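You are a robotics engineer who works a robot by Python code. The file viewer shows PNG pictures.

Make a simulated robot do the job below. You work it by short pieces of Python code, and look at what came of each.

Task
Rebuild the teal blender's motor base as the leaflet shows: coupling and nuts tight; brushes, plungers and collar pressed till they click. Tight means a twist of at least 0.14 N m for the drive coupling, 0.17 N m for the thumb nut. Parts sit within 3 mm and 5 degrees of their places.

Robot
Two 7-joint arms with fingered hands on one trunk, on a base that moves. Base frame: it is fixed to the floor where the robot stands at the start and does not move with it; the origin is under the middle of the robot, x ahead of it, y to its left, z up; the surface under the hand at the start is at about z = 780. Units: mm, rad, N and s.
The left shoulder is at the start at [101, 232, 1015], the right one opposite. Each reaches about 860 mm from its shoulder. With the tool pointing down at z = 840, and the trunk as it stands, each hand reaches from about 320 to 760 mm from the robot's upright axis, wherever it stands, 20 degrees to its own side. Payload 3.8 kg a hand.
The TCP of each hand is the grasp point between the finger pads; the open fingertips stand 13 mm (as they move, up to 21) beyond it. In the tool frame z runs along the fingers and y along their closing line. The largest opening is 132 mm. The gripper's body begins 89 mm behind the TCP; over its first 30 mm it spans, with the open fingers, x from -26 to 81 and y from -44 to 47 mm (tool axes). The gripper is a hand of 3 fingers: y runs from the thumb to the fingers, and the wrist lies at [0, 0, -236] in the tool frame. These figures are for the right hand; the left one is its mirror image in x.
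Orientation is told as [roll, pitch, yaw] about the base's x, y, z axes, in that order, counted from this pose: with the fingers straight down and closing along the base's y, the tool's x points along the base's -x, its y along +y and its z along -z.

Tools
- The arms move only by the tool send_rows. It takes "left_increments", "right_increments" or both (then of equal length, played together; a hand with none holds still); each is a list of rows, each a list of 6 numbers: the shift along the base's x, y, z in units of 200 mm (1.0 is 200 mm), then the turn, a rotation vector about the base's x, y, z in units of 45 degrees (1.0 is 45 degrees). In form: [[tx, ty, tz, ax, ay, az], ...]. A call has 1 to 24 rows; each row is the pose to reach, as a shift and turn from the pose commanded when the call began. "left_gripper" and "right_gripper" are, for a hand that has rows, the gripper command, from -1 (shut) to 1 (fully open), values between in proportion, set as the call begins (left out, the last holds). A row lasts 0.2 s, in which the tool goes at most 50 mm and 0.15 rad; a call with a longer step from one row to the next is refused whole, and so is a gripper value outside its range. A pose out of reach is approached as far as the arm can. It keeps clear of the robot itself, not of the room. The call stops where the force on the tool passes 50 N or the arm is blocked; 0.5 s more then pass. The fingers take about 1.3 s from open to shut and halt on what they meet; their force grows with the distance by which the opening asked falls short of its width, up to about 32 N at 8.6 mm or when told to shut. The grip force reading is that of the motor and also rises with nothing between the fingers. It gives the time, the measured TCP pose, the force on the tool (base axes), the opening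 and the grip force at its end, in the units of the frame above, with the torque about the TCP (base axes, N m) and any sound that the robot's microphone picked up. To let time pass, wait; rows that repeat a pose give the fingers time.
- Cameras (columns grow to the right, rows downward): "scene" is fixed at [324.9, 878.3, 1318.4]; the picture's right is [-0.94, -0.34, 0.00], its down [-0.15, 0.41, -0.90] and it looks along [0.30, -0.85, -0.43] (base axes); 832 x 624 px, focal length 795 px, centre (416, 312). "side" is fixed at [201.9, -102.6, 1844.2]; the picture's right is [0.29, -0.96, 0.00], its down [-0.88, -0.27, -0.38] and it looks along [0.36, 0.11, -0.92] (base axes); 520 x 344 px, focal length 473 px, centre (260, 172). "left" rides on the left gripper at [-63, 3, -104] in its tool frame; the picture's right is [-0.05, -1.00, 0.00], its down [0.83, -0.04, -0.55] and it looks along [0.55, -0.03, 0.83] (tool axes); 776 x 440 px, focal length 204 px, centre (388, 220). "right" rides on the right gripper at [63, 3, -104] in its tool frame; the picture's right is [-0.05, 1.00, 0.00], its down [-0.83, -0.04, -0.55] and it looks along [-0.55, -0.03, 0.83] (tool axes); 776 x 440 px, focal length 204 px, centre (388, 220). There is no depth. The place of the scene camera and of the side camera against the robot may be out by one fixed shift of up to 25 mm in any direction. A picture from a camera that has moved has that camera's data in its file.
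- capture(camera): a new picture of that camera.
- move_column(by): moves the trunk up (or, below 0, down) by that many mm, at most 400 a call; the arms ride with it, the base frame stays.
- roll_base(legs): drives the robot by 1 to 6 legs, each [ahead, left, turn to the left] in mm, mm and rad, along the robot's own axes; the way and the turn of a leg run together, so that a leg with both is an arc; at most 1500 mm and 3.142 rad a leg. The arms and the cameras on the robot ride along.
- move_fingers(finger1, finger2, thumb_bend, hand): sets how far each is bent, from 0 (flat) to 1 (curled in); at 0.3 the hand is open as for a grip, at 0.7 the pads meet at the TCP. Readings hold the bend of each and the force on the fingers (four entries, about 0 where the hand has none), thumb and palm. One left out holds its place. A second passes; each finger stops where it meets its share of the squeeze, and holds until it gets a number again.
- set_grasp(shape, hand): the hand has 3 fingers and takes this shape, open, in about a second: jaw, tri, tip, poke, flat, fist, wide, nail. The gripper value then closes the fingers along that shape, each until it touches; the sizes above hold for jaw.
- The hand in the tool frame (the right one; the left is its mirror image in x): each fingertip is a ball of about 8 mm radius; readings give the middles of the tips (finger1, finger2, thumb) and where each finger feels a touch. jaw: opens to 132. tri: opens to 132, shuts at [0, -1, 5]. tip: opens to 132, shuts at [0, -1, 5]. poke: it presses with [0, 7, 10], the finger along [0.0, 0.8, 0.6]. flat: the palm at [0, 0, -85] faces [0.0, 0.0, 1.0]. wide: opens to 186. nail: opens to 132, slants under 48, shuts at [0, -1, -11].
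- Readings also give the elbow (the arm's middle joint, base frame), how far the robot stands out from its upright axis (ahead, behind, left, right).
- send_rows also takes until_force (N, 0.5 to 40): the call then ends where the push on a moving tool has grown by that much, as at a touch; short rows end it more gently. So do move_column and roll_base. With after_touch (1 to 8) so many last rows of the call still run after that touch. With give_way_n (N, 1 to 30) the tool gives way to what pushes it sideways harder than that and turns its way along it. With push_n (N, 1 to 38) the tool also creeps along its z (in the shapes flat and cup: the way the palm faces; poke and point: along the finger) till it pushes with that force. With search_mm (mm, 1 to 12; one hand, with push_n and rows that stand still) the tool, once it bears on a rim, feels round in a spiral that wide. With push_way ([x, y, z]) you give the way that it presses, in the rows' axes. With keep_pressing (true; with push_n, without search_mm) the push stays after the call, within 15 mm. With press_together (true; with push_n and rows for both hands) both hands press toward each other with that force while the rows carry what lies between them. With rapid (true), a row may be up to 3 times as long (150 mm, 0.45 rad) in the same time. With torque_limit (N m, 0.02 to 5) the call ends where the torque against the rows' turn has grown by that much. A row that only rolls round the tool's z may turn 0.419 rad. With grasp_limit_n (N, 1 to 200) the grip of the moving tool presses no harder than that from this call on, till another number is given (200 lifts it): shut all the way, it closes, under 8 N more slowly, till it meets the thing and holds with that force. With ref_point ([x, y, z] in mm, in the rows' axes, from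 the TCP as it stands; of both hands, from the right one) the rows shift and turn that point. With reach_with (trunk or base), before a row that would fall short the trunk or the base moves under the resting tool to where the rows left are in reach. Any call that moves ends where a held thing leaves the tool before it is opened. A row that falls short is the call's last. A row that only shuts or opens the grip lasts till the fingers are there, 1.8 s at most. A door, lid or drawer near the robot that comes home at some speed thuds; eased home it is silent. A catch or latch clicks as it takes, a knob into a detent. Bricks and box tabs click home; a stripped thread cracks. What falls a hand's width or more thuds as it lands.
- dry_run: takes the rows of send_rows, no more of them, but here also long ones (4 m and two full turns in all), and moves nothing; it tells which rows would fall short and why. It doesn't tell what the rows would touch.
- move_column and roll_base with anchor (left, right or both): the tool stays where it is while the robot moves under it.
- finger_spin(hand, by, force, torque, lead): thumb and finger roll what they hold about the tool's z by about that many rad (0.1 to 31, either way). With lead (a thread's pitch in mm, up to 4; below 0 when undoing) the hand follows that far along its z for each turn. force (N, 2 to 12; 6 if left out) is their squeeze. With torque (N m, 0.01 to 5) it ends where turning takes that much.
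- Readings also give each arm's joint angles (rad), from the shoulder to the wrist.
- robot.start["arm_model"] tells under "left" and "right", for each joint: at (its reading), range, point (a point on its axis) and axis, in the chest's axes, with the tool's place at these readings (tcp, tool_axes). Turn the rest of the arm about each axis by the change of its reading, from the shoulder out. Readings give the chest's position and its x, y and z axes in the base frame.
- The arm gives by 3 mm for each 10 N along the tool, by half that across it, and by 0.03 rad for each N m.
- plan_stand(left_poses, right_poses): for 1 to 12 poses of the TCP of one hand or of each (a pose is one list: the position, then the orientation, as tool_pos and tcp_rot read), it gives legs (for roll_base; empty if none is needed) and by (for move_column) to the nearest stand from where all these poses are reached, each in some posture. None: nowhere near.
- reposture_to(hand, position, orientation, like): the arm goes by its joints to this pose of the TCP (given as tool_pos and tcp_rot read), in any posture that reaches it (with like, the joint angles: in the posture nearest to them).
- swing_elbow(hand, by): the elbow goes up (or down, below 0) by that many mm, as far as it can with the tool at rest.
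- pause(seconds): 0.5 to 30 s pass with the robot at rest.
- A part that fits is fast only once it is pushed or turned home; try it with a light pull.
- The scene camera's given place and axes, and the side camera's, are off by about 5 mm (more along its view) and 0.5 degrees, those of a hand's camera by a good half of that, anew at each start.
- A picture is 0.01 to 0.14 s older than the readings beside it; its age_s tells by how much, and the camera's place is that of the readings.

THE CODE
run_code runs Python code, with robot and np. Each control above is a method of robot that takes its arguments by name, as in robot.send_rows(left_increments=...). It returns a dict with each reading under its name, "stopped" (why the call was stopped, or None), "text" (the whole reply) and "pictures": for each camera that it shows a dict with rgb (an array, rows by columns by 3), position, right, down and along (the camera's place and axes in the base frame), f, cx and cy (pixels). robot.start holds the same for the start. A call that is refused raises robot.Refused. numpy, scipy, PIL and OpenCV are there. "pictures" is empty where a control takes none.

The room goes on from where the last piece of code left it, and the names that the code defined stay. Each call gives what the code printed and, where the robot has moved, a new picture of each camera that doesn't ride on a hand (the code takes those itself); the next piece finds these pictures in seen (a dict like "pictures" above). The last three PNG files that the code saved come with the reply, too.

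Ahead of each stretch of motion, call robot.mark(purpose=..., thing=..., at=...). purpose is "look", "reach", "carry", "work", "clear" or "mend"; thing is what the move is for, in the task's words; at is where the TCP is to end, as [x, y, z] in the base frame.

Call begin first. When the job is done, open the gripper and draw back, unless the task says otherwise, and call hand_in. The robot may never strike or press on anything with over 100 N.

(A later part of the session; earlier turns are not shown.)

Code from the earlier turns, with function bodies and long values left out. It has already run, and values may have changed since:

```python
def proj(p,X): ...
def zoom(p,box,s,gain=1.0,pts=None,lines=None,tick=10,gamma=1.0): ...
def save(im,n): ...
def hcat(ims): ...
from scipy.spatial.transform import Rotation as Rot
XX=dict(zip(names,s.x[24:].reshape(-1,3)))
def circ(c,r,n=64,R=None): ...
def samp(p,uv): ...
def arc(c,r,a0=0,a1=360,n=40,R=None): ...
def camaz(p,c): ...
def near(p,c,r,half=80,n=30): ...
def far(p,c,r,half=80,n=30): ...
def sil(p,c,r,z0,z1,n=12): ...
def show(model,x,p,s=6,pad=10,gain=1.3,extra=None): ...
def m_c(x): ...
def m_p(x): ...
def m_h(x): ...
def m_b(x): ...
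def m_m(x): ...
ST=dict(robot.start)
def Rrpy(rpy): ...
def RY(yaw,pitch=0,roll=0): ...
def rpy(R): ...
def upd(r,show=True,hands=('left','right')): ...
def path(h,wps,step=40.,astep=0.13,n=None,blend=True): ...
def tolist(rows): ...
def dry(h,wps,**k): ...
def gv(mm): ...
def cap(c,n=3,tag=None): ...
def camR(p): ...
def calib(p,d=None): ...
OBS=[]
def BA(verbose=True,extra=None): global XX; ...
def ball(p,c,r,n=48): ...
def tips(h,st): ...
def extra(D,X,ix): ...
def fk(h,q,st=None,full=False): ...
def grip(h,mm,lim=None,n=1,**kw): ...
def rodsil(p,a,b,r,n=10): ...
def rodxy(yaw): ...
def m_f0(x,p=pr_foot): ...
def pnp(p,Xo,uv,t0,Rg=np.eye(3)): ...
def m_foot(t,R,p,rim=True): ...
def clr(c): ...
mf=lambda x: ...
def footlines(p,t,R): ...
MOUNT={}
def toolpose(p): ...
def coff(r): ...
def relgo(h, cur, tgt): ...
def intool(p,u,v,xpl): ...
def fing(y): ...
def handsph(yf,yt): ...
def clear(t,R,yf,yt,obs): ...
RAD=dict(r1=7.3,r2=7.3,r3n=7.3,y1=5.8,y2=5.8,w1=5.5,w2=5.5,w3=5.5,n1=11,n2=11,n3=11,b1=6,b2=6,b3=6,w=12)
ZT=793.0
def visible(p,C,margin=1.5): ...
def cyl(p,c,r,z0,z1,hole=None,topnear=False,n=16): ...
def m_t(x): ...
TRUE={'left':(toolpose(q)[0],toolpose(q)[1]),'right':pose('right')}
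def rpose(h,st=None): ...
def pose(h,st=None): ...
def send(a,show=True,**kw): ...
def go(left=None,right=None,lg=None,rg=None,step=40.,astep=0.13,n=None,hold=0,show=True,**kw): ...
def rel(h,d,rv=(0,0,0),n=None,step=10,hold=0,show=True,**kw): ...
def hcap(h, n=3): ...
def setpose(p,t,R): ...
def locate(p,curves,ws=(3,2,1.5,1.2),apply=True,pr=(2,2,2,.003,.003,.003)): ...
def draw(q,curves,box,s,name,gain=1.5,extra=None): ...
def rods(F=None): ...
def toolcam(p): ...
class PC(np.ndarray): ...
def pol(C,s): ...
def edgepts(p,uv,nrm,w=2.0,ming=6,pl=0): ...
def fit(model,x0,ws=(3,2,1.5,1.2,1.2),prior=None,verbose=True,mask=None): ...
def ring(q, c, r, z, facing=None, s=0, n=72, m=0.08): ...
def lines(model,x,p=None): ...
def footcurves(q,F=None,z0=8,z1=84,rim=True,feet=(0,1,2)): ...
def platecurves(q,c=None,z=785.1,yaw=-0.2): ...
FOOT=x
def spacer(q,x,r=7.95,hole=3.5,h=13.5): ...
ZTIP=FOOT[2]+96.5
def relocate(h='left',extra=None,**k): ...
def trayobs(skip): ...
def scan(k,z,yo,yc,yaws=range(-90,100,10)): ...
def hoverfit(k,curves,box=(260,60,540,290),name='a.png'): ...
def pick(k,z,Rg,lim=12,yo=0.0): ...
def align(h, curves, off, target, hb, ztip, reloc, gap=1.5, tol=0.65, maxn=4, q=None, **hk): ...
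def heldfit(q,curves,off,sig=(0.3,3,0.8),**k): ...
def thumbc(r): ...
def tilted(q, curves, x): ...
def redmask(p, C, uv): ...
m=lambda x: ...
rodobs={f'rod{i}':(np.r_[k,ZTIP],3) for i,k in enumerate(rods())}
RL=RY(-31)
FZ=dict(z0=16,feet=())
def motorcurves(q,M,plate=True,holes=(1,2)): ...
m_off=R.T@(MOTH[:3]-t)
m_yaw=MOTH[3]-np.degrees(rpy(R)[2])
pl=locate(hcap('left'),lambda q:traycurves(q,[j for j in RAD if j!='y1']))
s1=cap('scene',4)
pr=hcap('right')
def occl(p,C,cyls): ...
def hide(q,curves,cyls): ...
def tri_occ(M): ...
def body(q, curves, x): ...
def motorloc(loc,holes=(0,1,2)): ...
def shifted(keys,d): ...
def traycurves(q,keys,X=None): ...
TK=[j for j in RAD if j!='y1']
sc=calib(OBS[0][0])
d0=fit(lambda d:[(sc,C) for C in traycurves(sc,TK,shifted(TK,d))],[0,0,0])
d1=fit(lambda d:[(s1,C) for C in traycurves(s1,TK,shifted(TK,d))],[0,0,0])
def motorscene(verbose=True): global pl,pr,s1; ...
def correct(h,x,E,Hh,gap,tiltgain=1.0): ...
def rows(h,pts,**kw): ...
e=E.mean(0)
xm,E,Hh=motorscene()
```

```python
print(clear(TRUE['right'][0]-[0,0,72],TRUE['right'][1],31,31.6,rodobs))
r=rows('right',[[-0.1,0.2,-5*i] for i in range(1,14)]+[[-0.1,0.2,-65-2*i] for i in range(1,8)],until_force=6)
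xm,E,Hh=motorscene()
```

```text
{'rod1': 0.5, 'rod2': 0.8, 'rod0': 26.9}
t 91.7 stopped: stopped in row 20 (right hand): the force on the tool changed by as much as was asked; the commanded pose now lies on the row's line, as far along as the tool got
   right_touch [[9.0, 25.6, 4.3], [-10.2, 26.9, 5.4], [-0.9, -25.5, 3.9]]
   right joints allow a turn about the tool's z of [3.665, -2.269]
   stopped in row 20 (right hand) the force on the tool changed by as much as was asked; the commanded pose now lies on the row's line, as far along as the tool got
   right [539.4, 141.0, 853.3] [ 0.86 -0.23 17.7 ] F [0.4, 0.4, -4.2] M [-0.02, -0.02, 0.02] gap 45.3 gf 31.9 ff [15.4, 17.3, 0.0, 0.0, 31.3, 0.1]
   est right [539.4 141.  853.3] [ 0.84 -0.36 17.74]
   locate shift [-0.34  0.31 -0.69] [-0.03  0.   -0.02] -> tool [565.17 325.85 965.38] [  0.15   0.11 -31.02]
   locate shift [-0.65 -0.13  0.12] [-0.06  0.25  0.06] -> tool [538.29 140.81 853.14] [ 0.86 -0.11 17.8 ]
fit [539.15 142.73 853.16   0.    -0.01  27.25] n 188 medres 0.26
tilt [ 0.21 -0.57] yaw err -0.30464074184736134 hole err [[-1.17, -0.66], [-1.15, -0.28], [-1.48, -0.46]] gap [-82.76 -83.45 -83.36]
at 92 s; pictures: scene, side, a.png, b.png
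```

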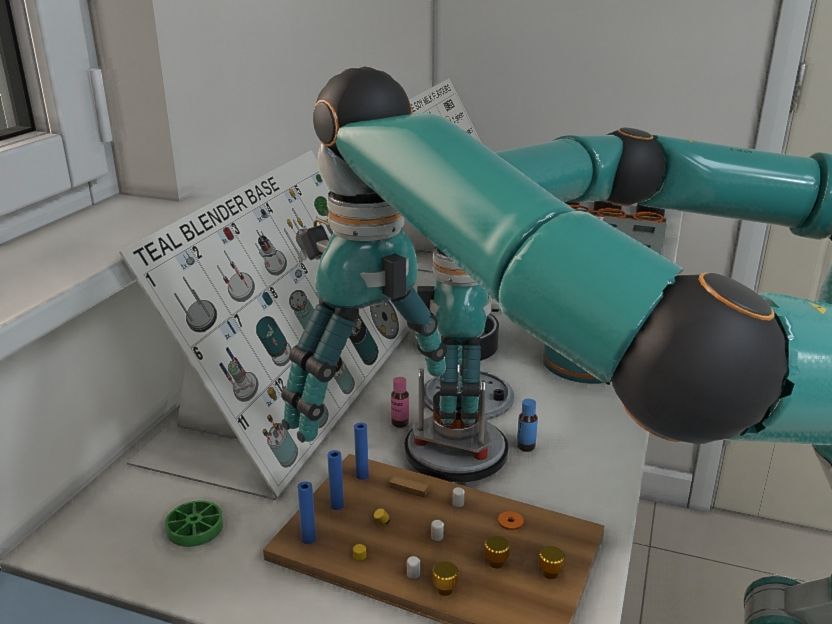

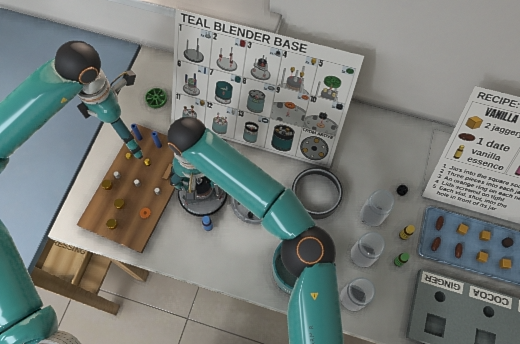

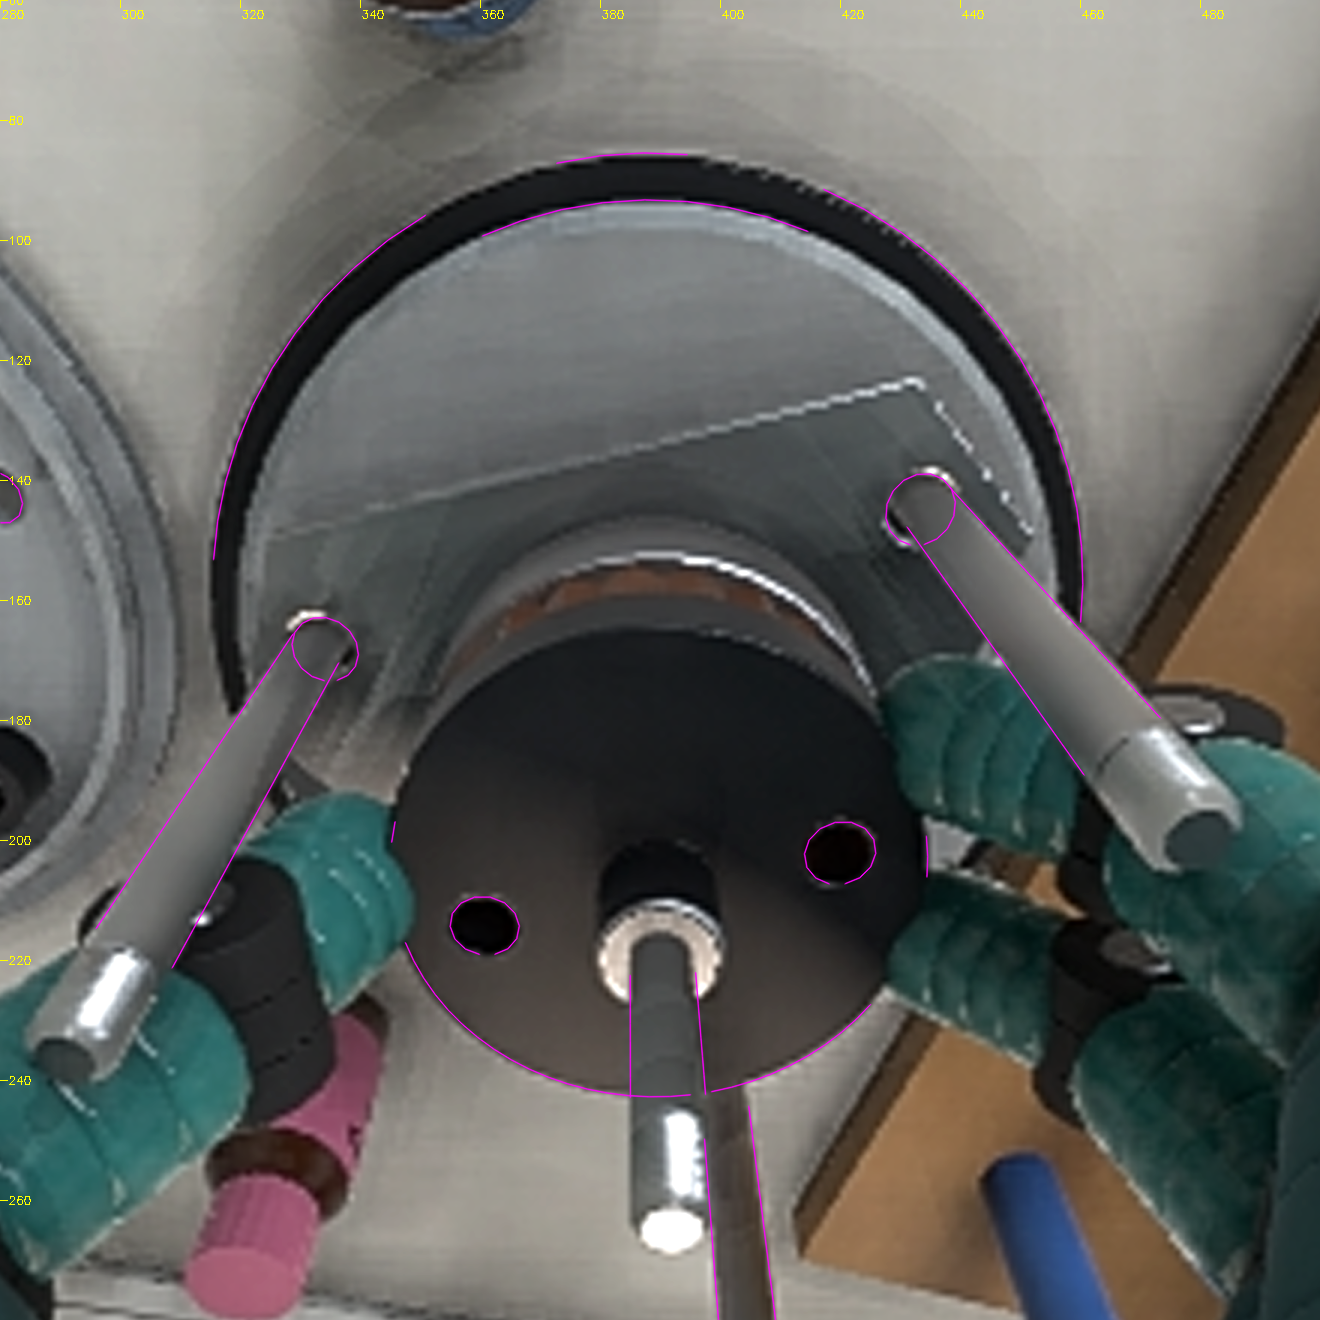

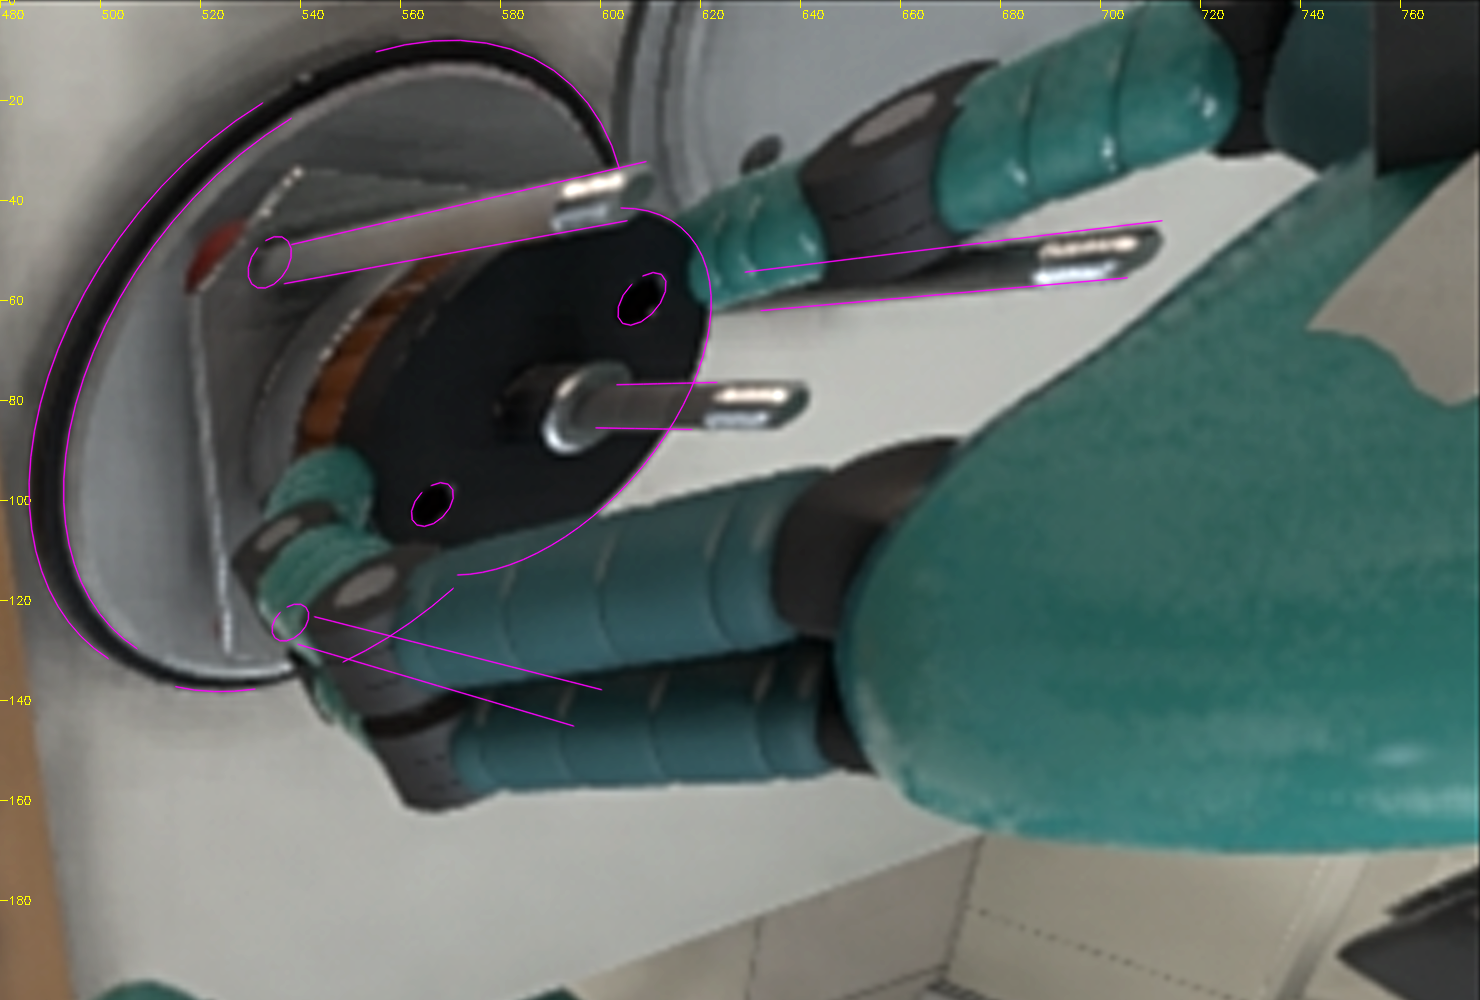

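```python
robot.mark(purpose='clear',thing='motor',at=[455,-25,945])
r=grip('right',62)
robot.mark(purpose='reach',thing='brush',at=[571,345,800])
t=TRUE['right'][0]; tg=np.array([*XX['y2'][:2],835])-RL@np.array([0.3,2,0])
r=go(right=[([t[0],t[1],915],None),([t[0]-5,t[1]-10,935],None),([455,-25,945],RY(62))],left=[(tg+[0,0,60],RL),(tg,RL)],lg=24,step=30)
print(ST['left_fingertips'],ST['left_bend'])
pl=locate(hcap('left'),lambda q:traycurves(q,TK)); s1=cap('scene',4)
draw(pl,traycurves(pl,TK),(240,80,540,300),5,'a.png')
save(zoom(s1,(300,440,440,580),9,1.5),'b.png')
pr=hcap('right'); draw(pr,footcurves(pr,z0=20,feet=()),(250,150,550,370),5,'c.png',gain=1.1)
```

```text
t 92.9 stopped: None
   left_mean force [-0.09, -0.15, 0.15]
   right_mean force [-0.37, -0.18, -1.0]
   right joints allow a turn about the tool's z of [3.665, -2.269]
   right [539.4, 141.1, 853.3] [ 0.97 -0.34 17.7 ] F [-0.3, -0.5, 0.2] M [0.04, 0.03, 0.01] gap 61.9 gf 0.0 ff [0.1, 0.0, 0.0, 0.0, 0.1, 0.0]
   tips [[12.3, 39.1, 4.2], [-11.7, 38.1, 5.1], [0.4, -40.5, 3.6]] [0.51, 0.51, 0.51]
t 95.6 stopped: None
   left joints allow a turn about the tool's z of [1.396, -4.538]
   right joints allow a turn about the tool's z of [4.363, -1.745]
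   left [571.3, 344.6, 834.4] [  0.11   0.34 -31.  ] F [-0.3, 0.6, -0.5] M [-0.02, 0.01, -0.04] gap 23.4 gf 0.0 ff [0.0, 0.0, 0.0, 0.1, 0.0, 0.0]
   right [455.6, -27.0, 944.9] [ 0.06  0.06 61.99] F [-0.5, 0.8, 0.7] M [0.0, -0.02, 0.01] gap 62.0 gf 0.0 ff [0.0, 0.0, 0.1, 0.0, 0.1, 0.1]
   est left [571.67 345.7  834.87] [  0.03   0.08 -31.  ]
   est right [455.24 -25.8  944.96] [ 0.02  0.02 62.  ]
[[-11.6, 18.6, -11.0], [11.9, 18.9, -11.0], [-0.1, -20.9, -13.0]] [0.69, 0.69, 0.52]
   locate shift [ 0.18 -1.3  -0.62] [0.35 0.09 0.15] -> tool [571.61 344.91 834.52] [  0.28   0.33 -30.84]
at 96 s; pictures: scene, side, a.png, b.png, c.png
```

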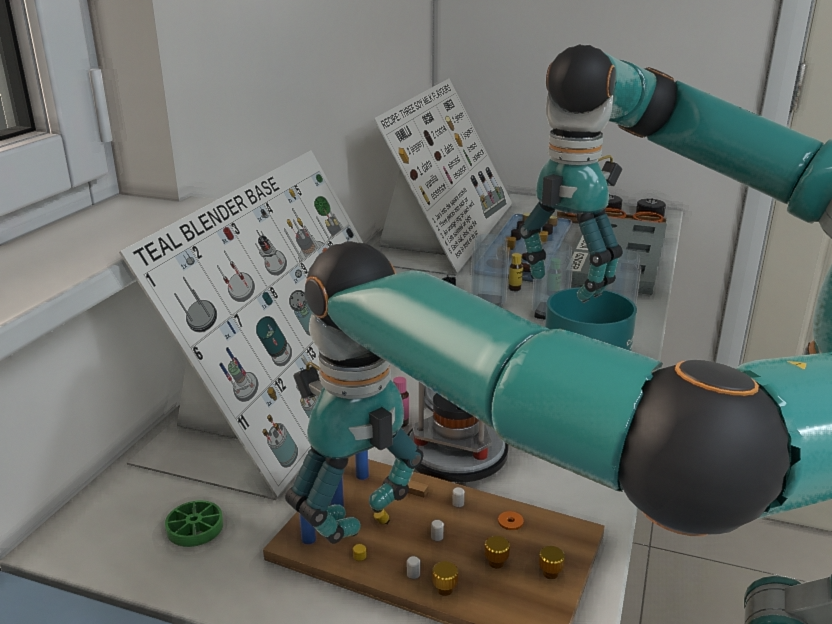

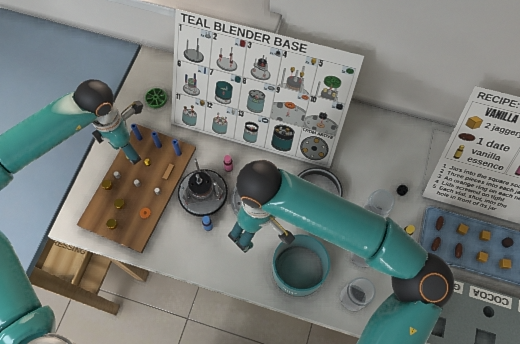

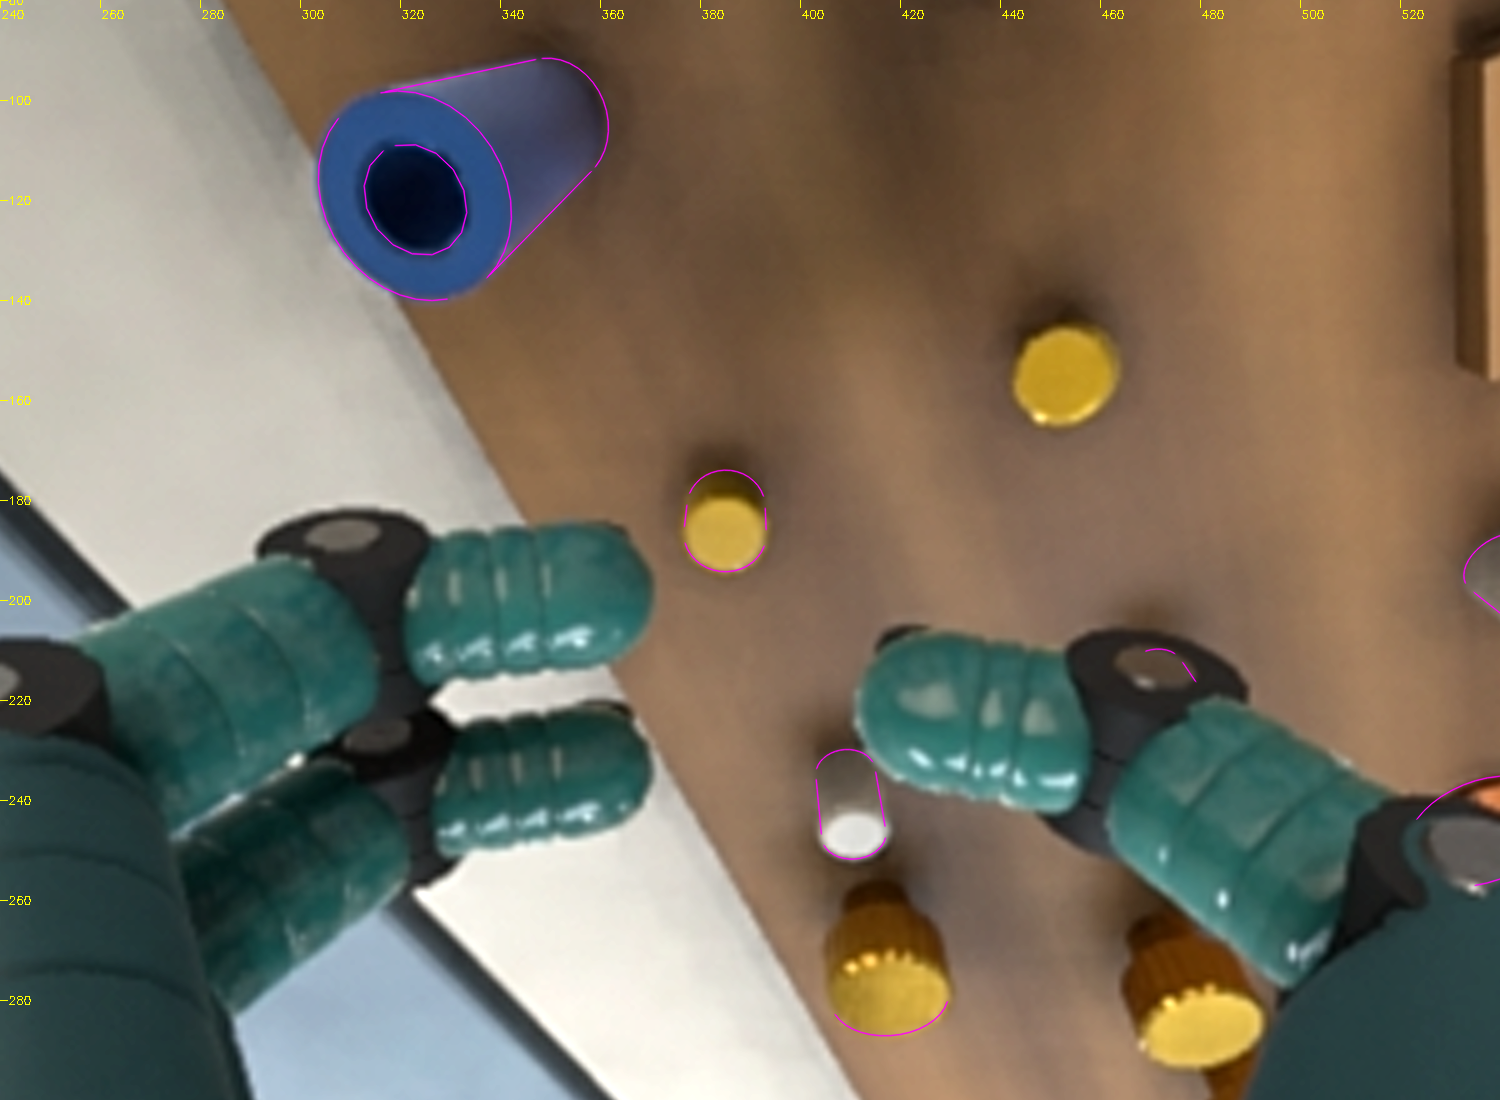

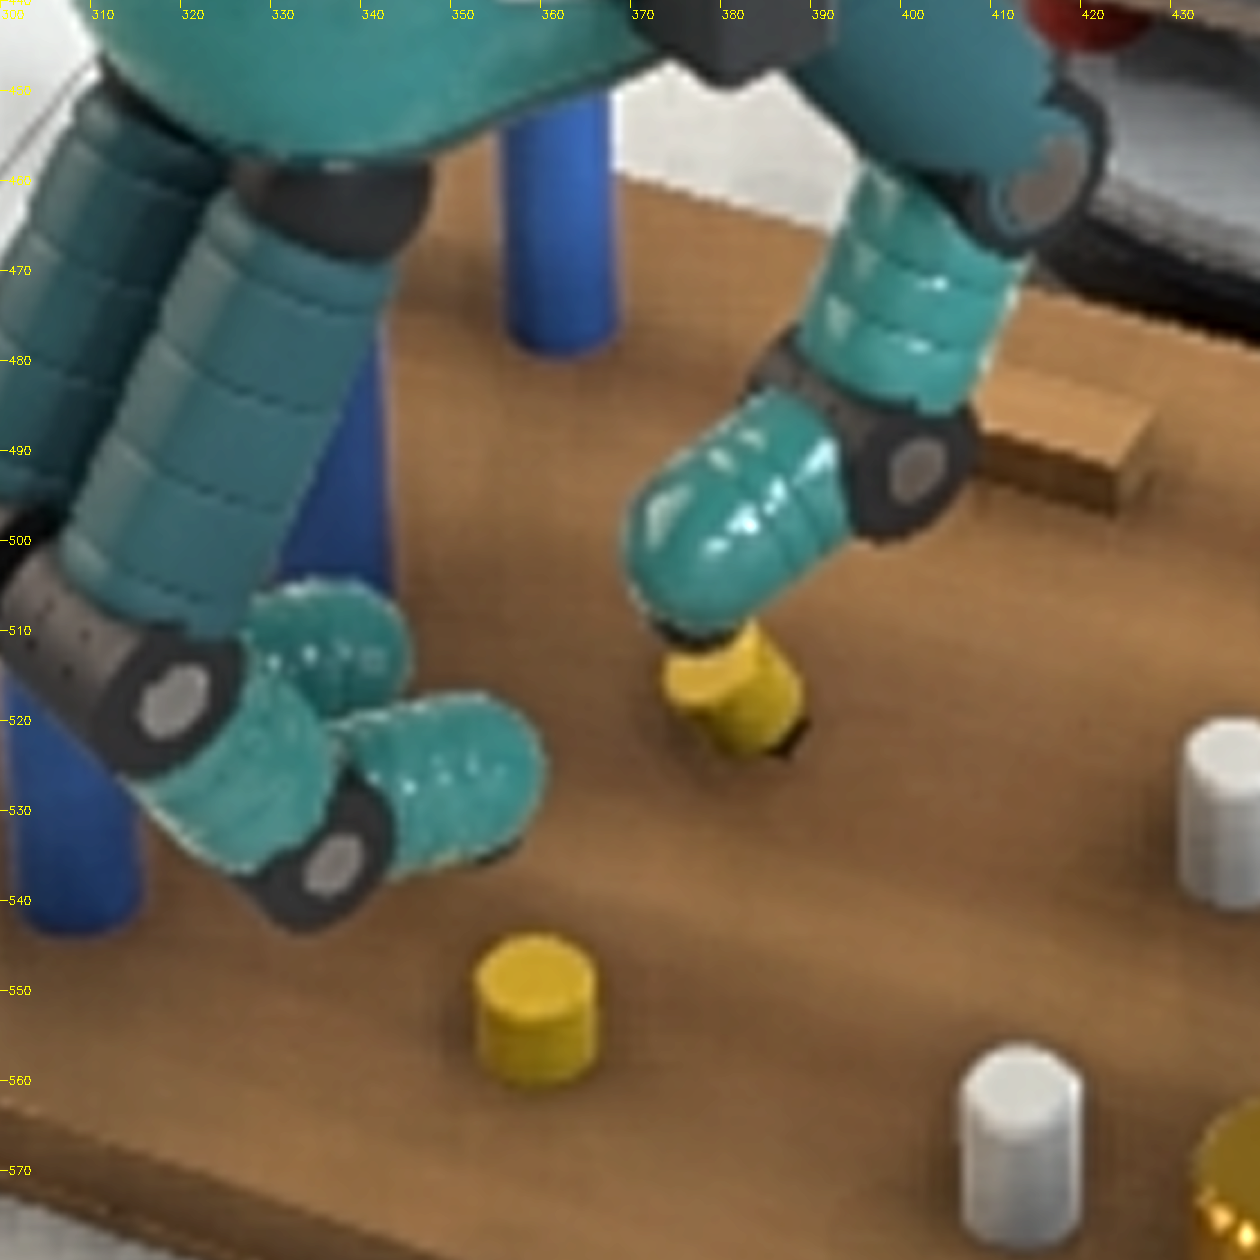

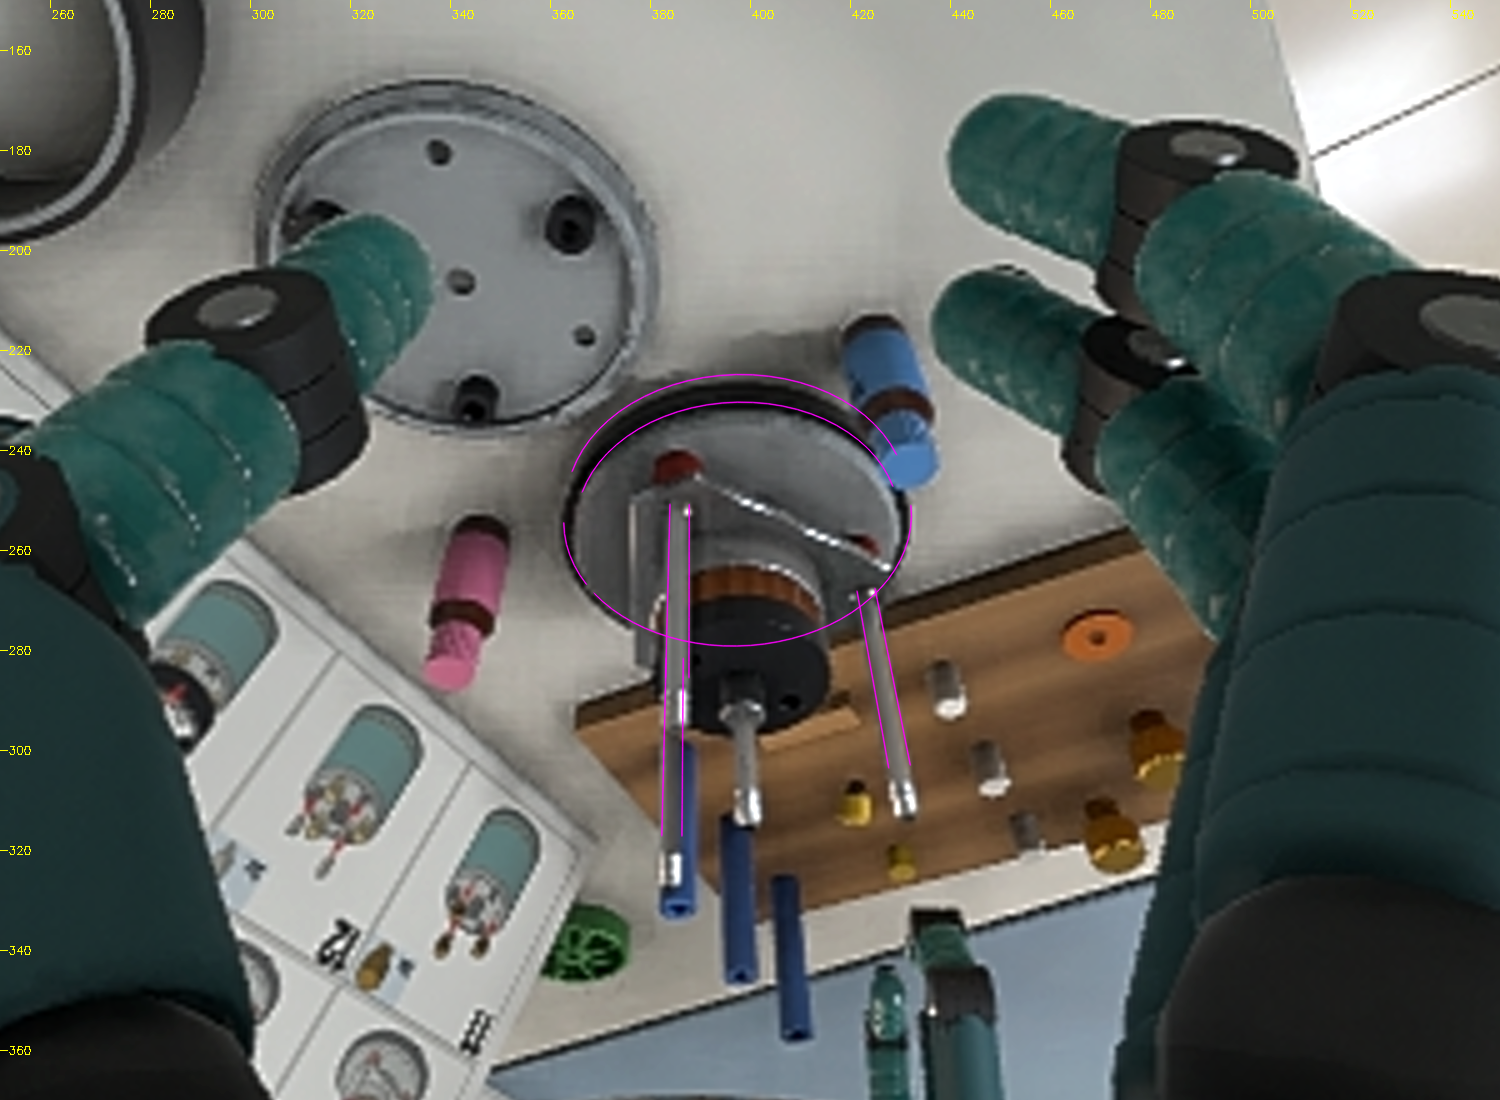

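```python
print('nail geom',[intool(pl,*a) for a in ((471,213.5,-10),(535,250,-11.5),(308.5,187,-21),(232,215,-23))])
_fing0=fing
def fing_nail(y,z):
    K=np.array([(y,z,8),(y+24,z-7,9.3),(y+38,z-37,11.3),(34,-92,12)]); t=np.linspace(0,3,31)
    return np.stack([np.interp(t,range(4),K[:,k]) for k in range(3)],-1)
def visible(p,C,margin=1.5):
    c=p['cam']; ok=np.ones(len(C),bool)
    if c not in('left','right'): return ok
    m,Rm=MOUNT[c]; Cc=(C-p['position'])@camR(p); Ct=Cc@Rm.T+m
    ft=np.array(p['st'][c+'_fingertips']); S=[]
    for i in range(3):
        sg=1 if i<2 else -1
        F=fing(ft[i,1]*sg) if ft[i,2]>-3 else fing_nail(ft[i,1]*sg,ft[i,2]); S.append(np.c_[np.full(len(F),round(ft[i,0]/12)*12.),F[:,0]*sg,F[:,1:]])
    S=np.vstack(S); d=Ct-m; L=np.linalg.norm(d,axis=1); d=d/L[:,None]
    v=S[None,:,:3]-m; s=np.clip((v*d[:,None,:]).sum(-1),0,L[:,None]); dist=np.linalg.norm(v-s[...,None]*d[:,None,:],axis=-1)-S[None,:,3]
    uv=proj(p,C)
    return (dist.min(1)>margin)&(uv[:,1]<362)&(Cc[:,2]>5)
x=fit(lambda x:[(pl,C) for C in cyl(pl,x,6,ZT,803)],XX['y2'][:2]); XX['y2'][:2]=x
tg=np.array([*XX['y2'][:2],797])-RL@np.array([0.5,2.5,0])
r=go(left=[(tg,RL)],step=13)
pl=locate(hcap('left'),lambda q:traycurves(q,TK)); t,R=toolpose(pl); b=R.T@(XX['y2']-t); print('brush in tool',b)
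d=R@np.array([b[0]-0.5,b[1]-2.5,0])
r=rows('left',[[d[0],d[1],-1.5*i] for i in range(1,8)],until_force=2)
pl=locate(hcap('left'),lambda q:traycurves(q,TK)); t,R=toolpose(pl); b=R.T@(XX['y2']-t); print('brush in tool',b)
draw(pl,traycurves(pl,TK),(320,160,460,270),9,'a.png')
```

```text
nail geom [array([-10.  , -40.62, -19.1 ]), array([-11.5 , -55.68, -46.91]), array([-21.  ,  38.41, -20.21]), array([-23.  ,  54.28, -48.44])]
fit [572.53 347.81] n 40 medres 0.08
t 96.9 stopped: None
   left joints allow a turn about the tool's z of [1.396, -4.538]
   left [572.6, 346.0, 797.4] [ -0.17  -0.11 -31.  ] F [0.1, -0.5, 0.3] M [-0.01, 0.0, 0.01] gap 23.3 gf 0.1 ff [0.1, 0.1, 0.0, 0.1, 0.0, 0.0]
   est left [571.73 345.45 797.03] [ -0.01  -0.01 -31.  ]
   locate shift [ 0.35  0.51 -0.17] [-0.04 -0.08  0.17] -> tool [572.16 345.72 796.76] [ -0.01  -0.1  -30.83]
brush in tool [ 0.75  2.   -6.23]
t 98.8 stopped: stopped in row 7 (left hand): the force on the tool changed by as much as was asked; the commanded pose now lies on the row's line, as far along as the tool got
   left_touch [[-10.1, 17.4, -3.6], [12.1, 16.7, -3.8], None]
   left joints allow a turn about the tool's z of [1.396, -4.538]
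   stopped in row 7 (left hand) the force on the tool changed by as much as was asked; the commanded pose now lies on the row's line, as far along as the tool got
   left [570.2, 344.5, 791.1] [ -0.17  -0.11 -31.  ] F [0.2, -0.6, 1.4] M [0.0, -0.02, -0.01] gap 23.6 gf 0.1 ff [0.8, 0.7, 0.0, 0.0, 0.0, 0.1]
   est left [570.2 344.5 791.1] [ -0.01  -0.1  -30.83]
   locate shift [ 1.51  0.69 -0.1 ] [0.05 0.02 0.06] -> tool [571.65 345.22 791.05] [  0.03  -0.06 -30.77]
brush in tool [  0.56   2.7  -11.92]
at 99 s; pictures: scene, side, a.png
```

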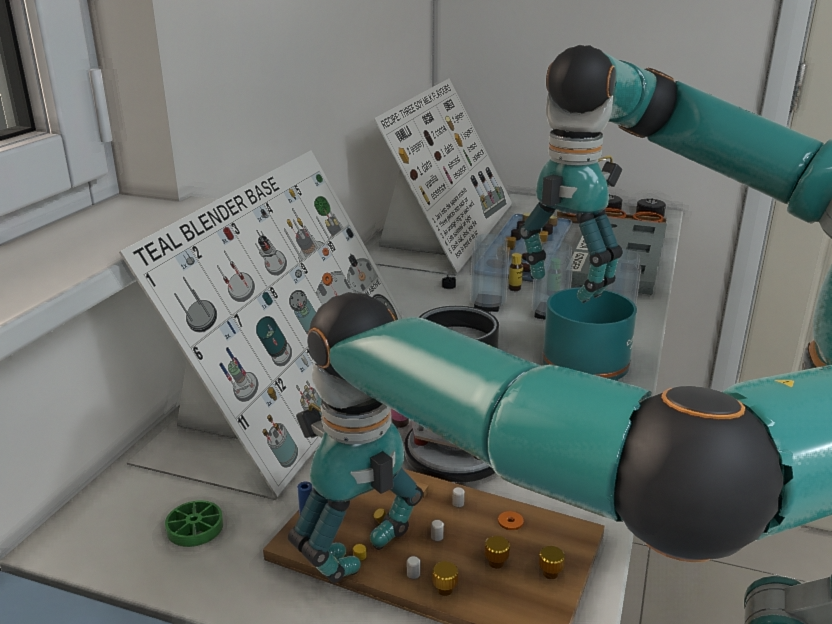

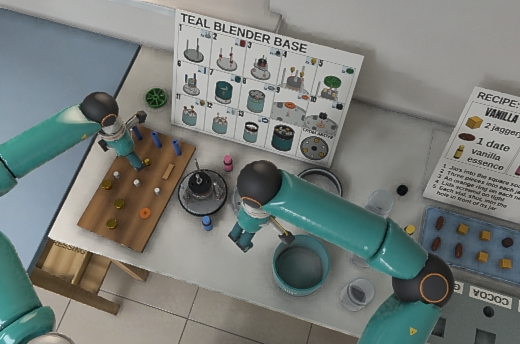

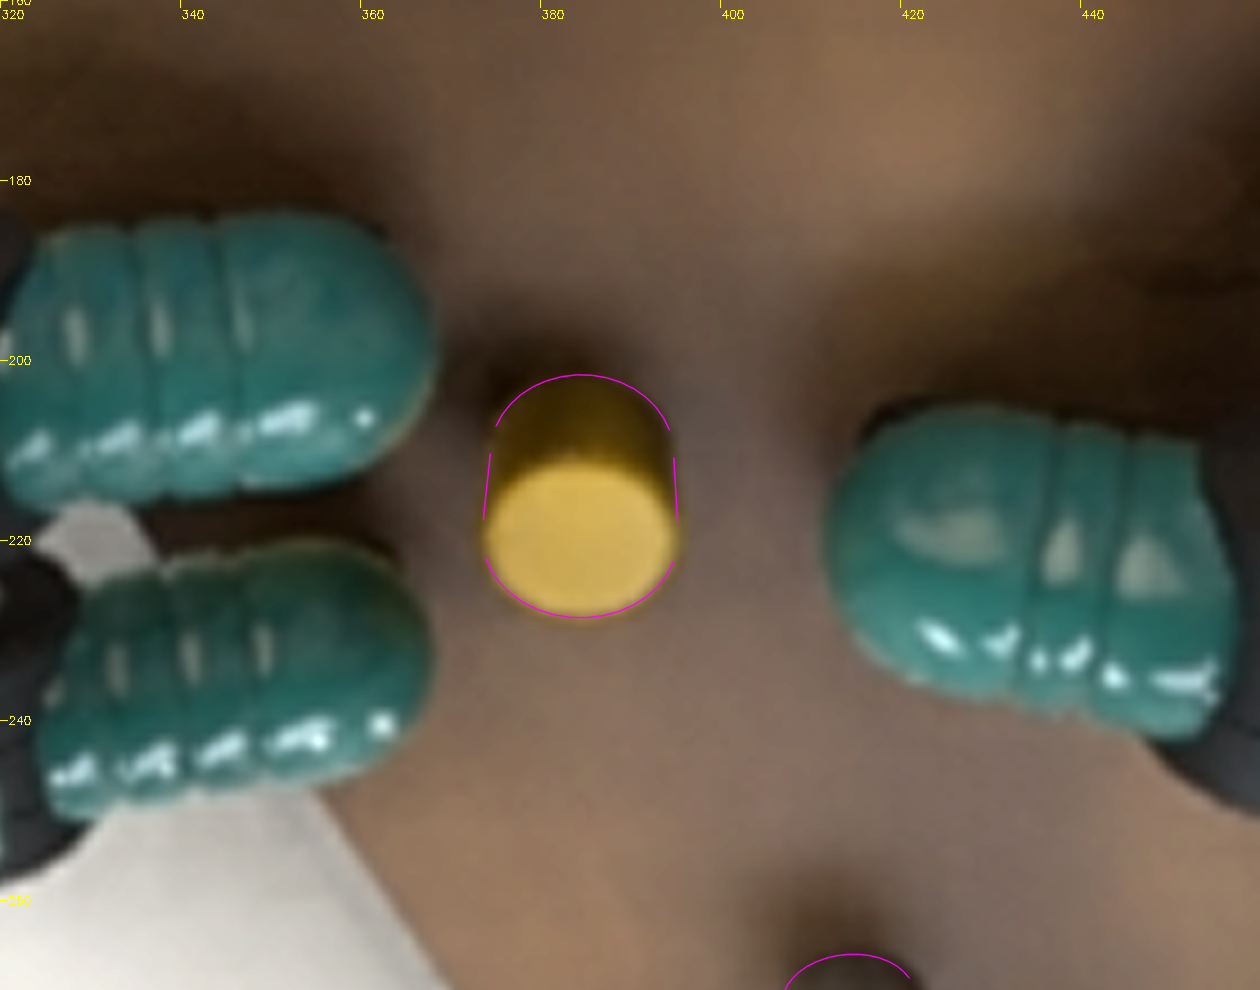

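```python
r=send({'left_increments':[[0]*6]*6,'left_gripper':gv(1.0)},grasp_limit_n=6,push_n=3); print(ST['left_fingertips'])
pl=locate(hcap('left'),lambda q:traycurves(q,[k for k in TK if k!='y2'])); t,R=toolpose(pl); b=R.T@(XX['y2']-t); print('brush in tool',b)
s1=cap('scene',4)
save(hcat([draw(pl,traycurves(pl,TK),(345,180,425,260),10,None),zoom(s1,(320,515,400,590),10,1.5)]),'a.png')
```

```text
t 101.2 stopped: None
   left_mean force [0.58, 0.66, 2.25]
   left_touch [[-8.0, 5.2, -8.6], [8.1, 5.3, -8.9], [0.1, -4.9, -12.2]]
   right_mean force [-0.05, 0.06, 0.06]
   left joints allow a turn about the tool's z of [1.396, -4.538]
   left [570.6, 345.3, 790.5] [ -0.17  -0.23 -31.  ] F [0.8, 0.3, 2.9] M [-0.02, -0.02, 0.0] gap 2.2 gf 6.0 ff [3.6, 2.9, 0.0, 0.1, 4.6, 0.0]
   est left [570.6 345.3 790.5] [  0.03  -0.06 -30.77]
[[-12.4, 7.7, -10.1], [12.0, 7.2, -12.5], [-0.3, -11.3, -13.2]]
   locate shift [ 0.46  1.02 -0.26] [-0.08 -0.11  0.01] -> tool [571.26 346.16 790.11] [  0.01  -0.2  -30.76]
brush in tool [ -0.29   2.08 -12.86]
at 101 s; pictures: scene, side, a.png
```

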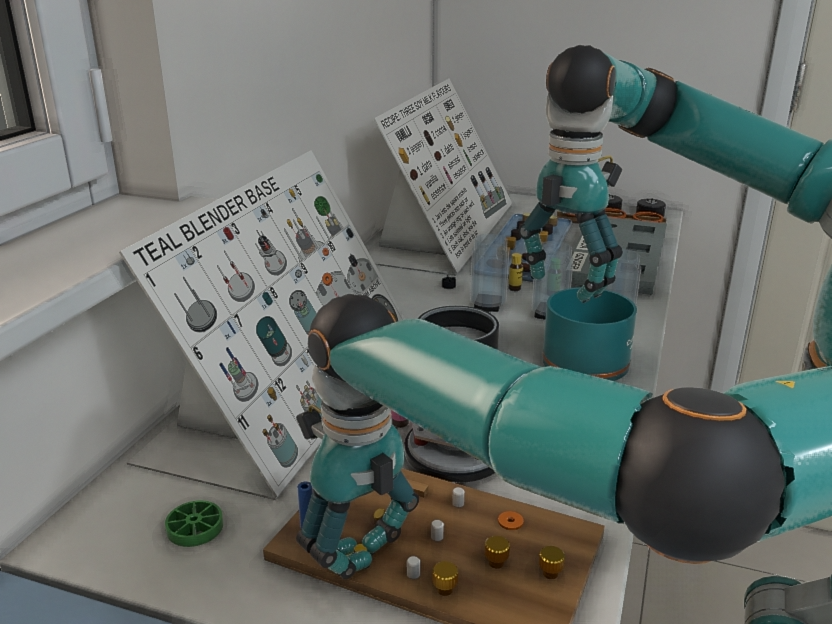

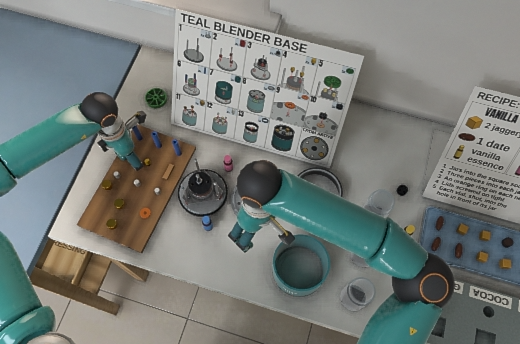

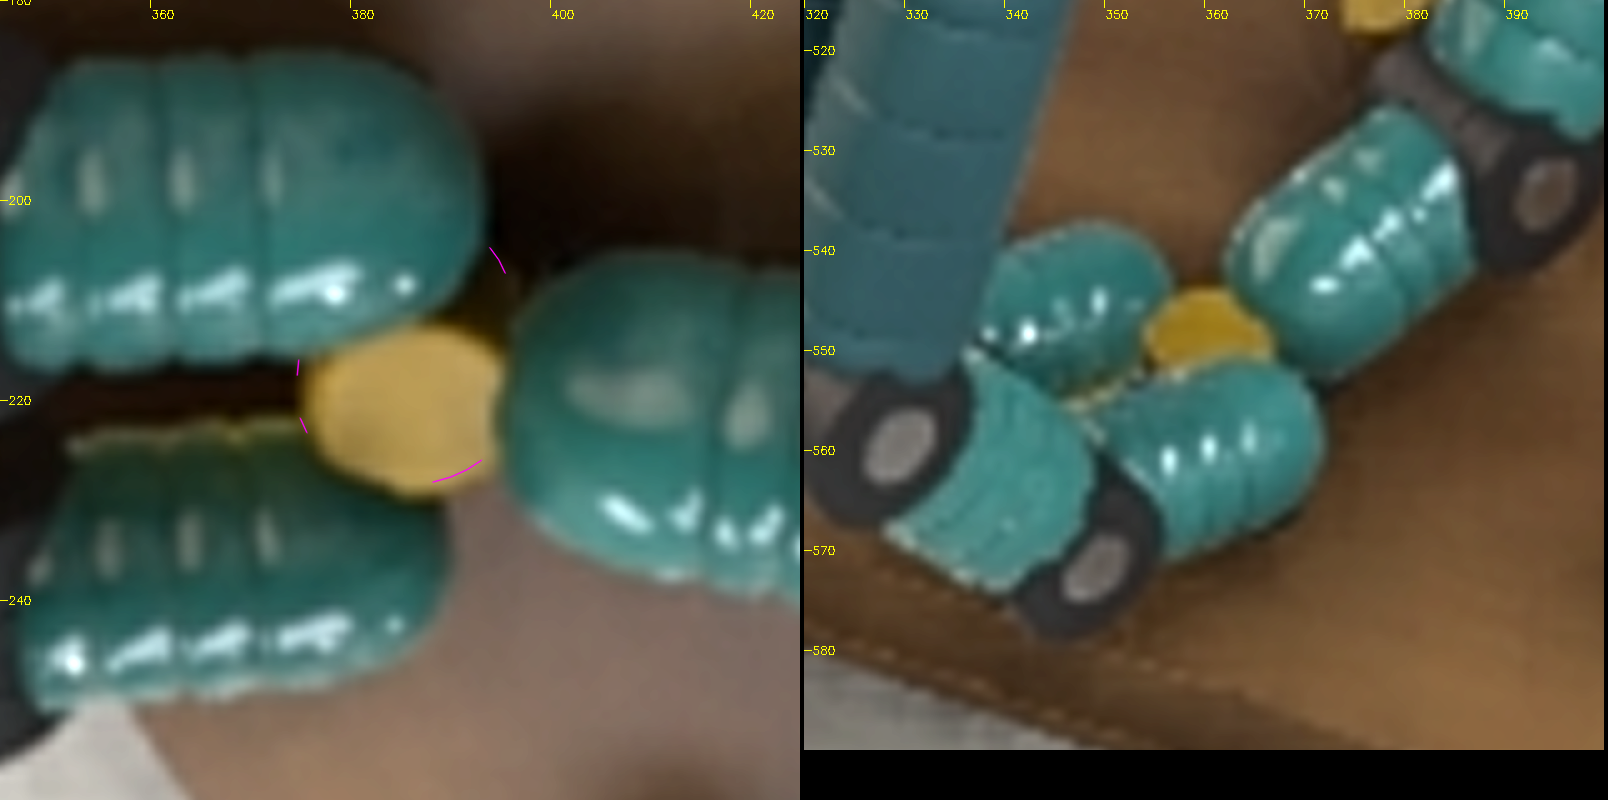

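```python
robot.mark(purpose='carry',thing='brush',at=[529,157,851])
r=rel('left',[0,0,5],step=2.5); print(ST['left_fingertips'])
pl=locate(hcap('left'),lambda q:traycurves(q,[k for k in TK if k!='y2']))
s1=cap('scene',4)
save(hcat([zoom(pl,(345,180,425,260),10,1.5),zoom(s1,(320,515,400,590),10,1.5)]),'a.png')
```

```text
t 101.9 stopped: None
   left_touch [[-6.3, 4.1, -11.0], [6.2, 4.6, -12.8], [0.2, -3.4, -12.2]]
   left joints allow a turn about the tool's z of [1.396, -4.538]
   left [571.2, 345.4, 793.6] [ -0.17  -0.11 -31.  ] F [-0.5, 0.7, 0.1] M [-0.02, 0.01, 0.0] gap 1.7 gf 5.9 ff [2.0, 2.0, 0.1, 0.0, 4.0, 0.1]
   est left [571.26 346.16 795.09] [  0.01  -0.2  -30.77]
[[-12.4, 7.7, -10.1], [12.8, 6.8, -10.8], [-0.3, -11.3, -13.2]]
   locate shift [ 0.79  0.43 -1.58] [-0.02  0.04  0.  ] -> tool [571.97 346.55 793.55] [ -0.03  -0.17 -30.76]
at 102 s; pictures: scene, side, a.png
```

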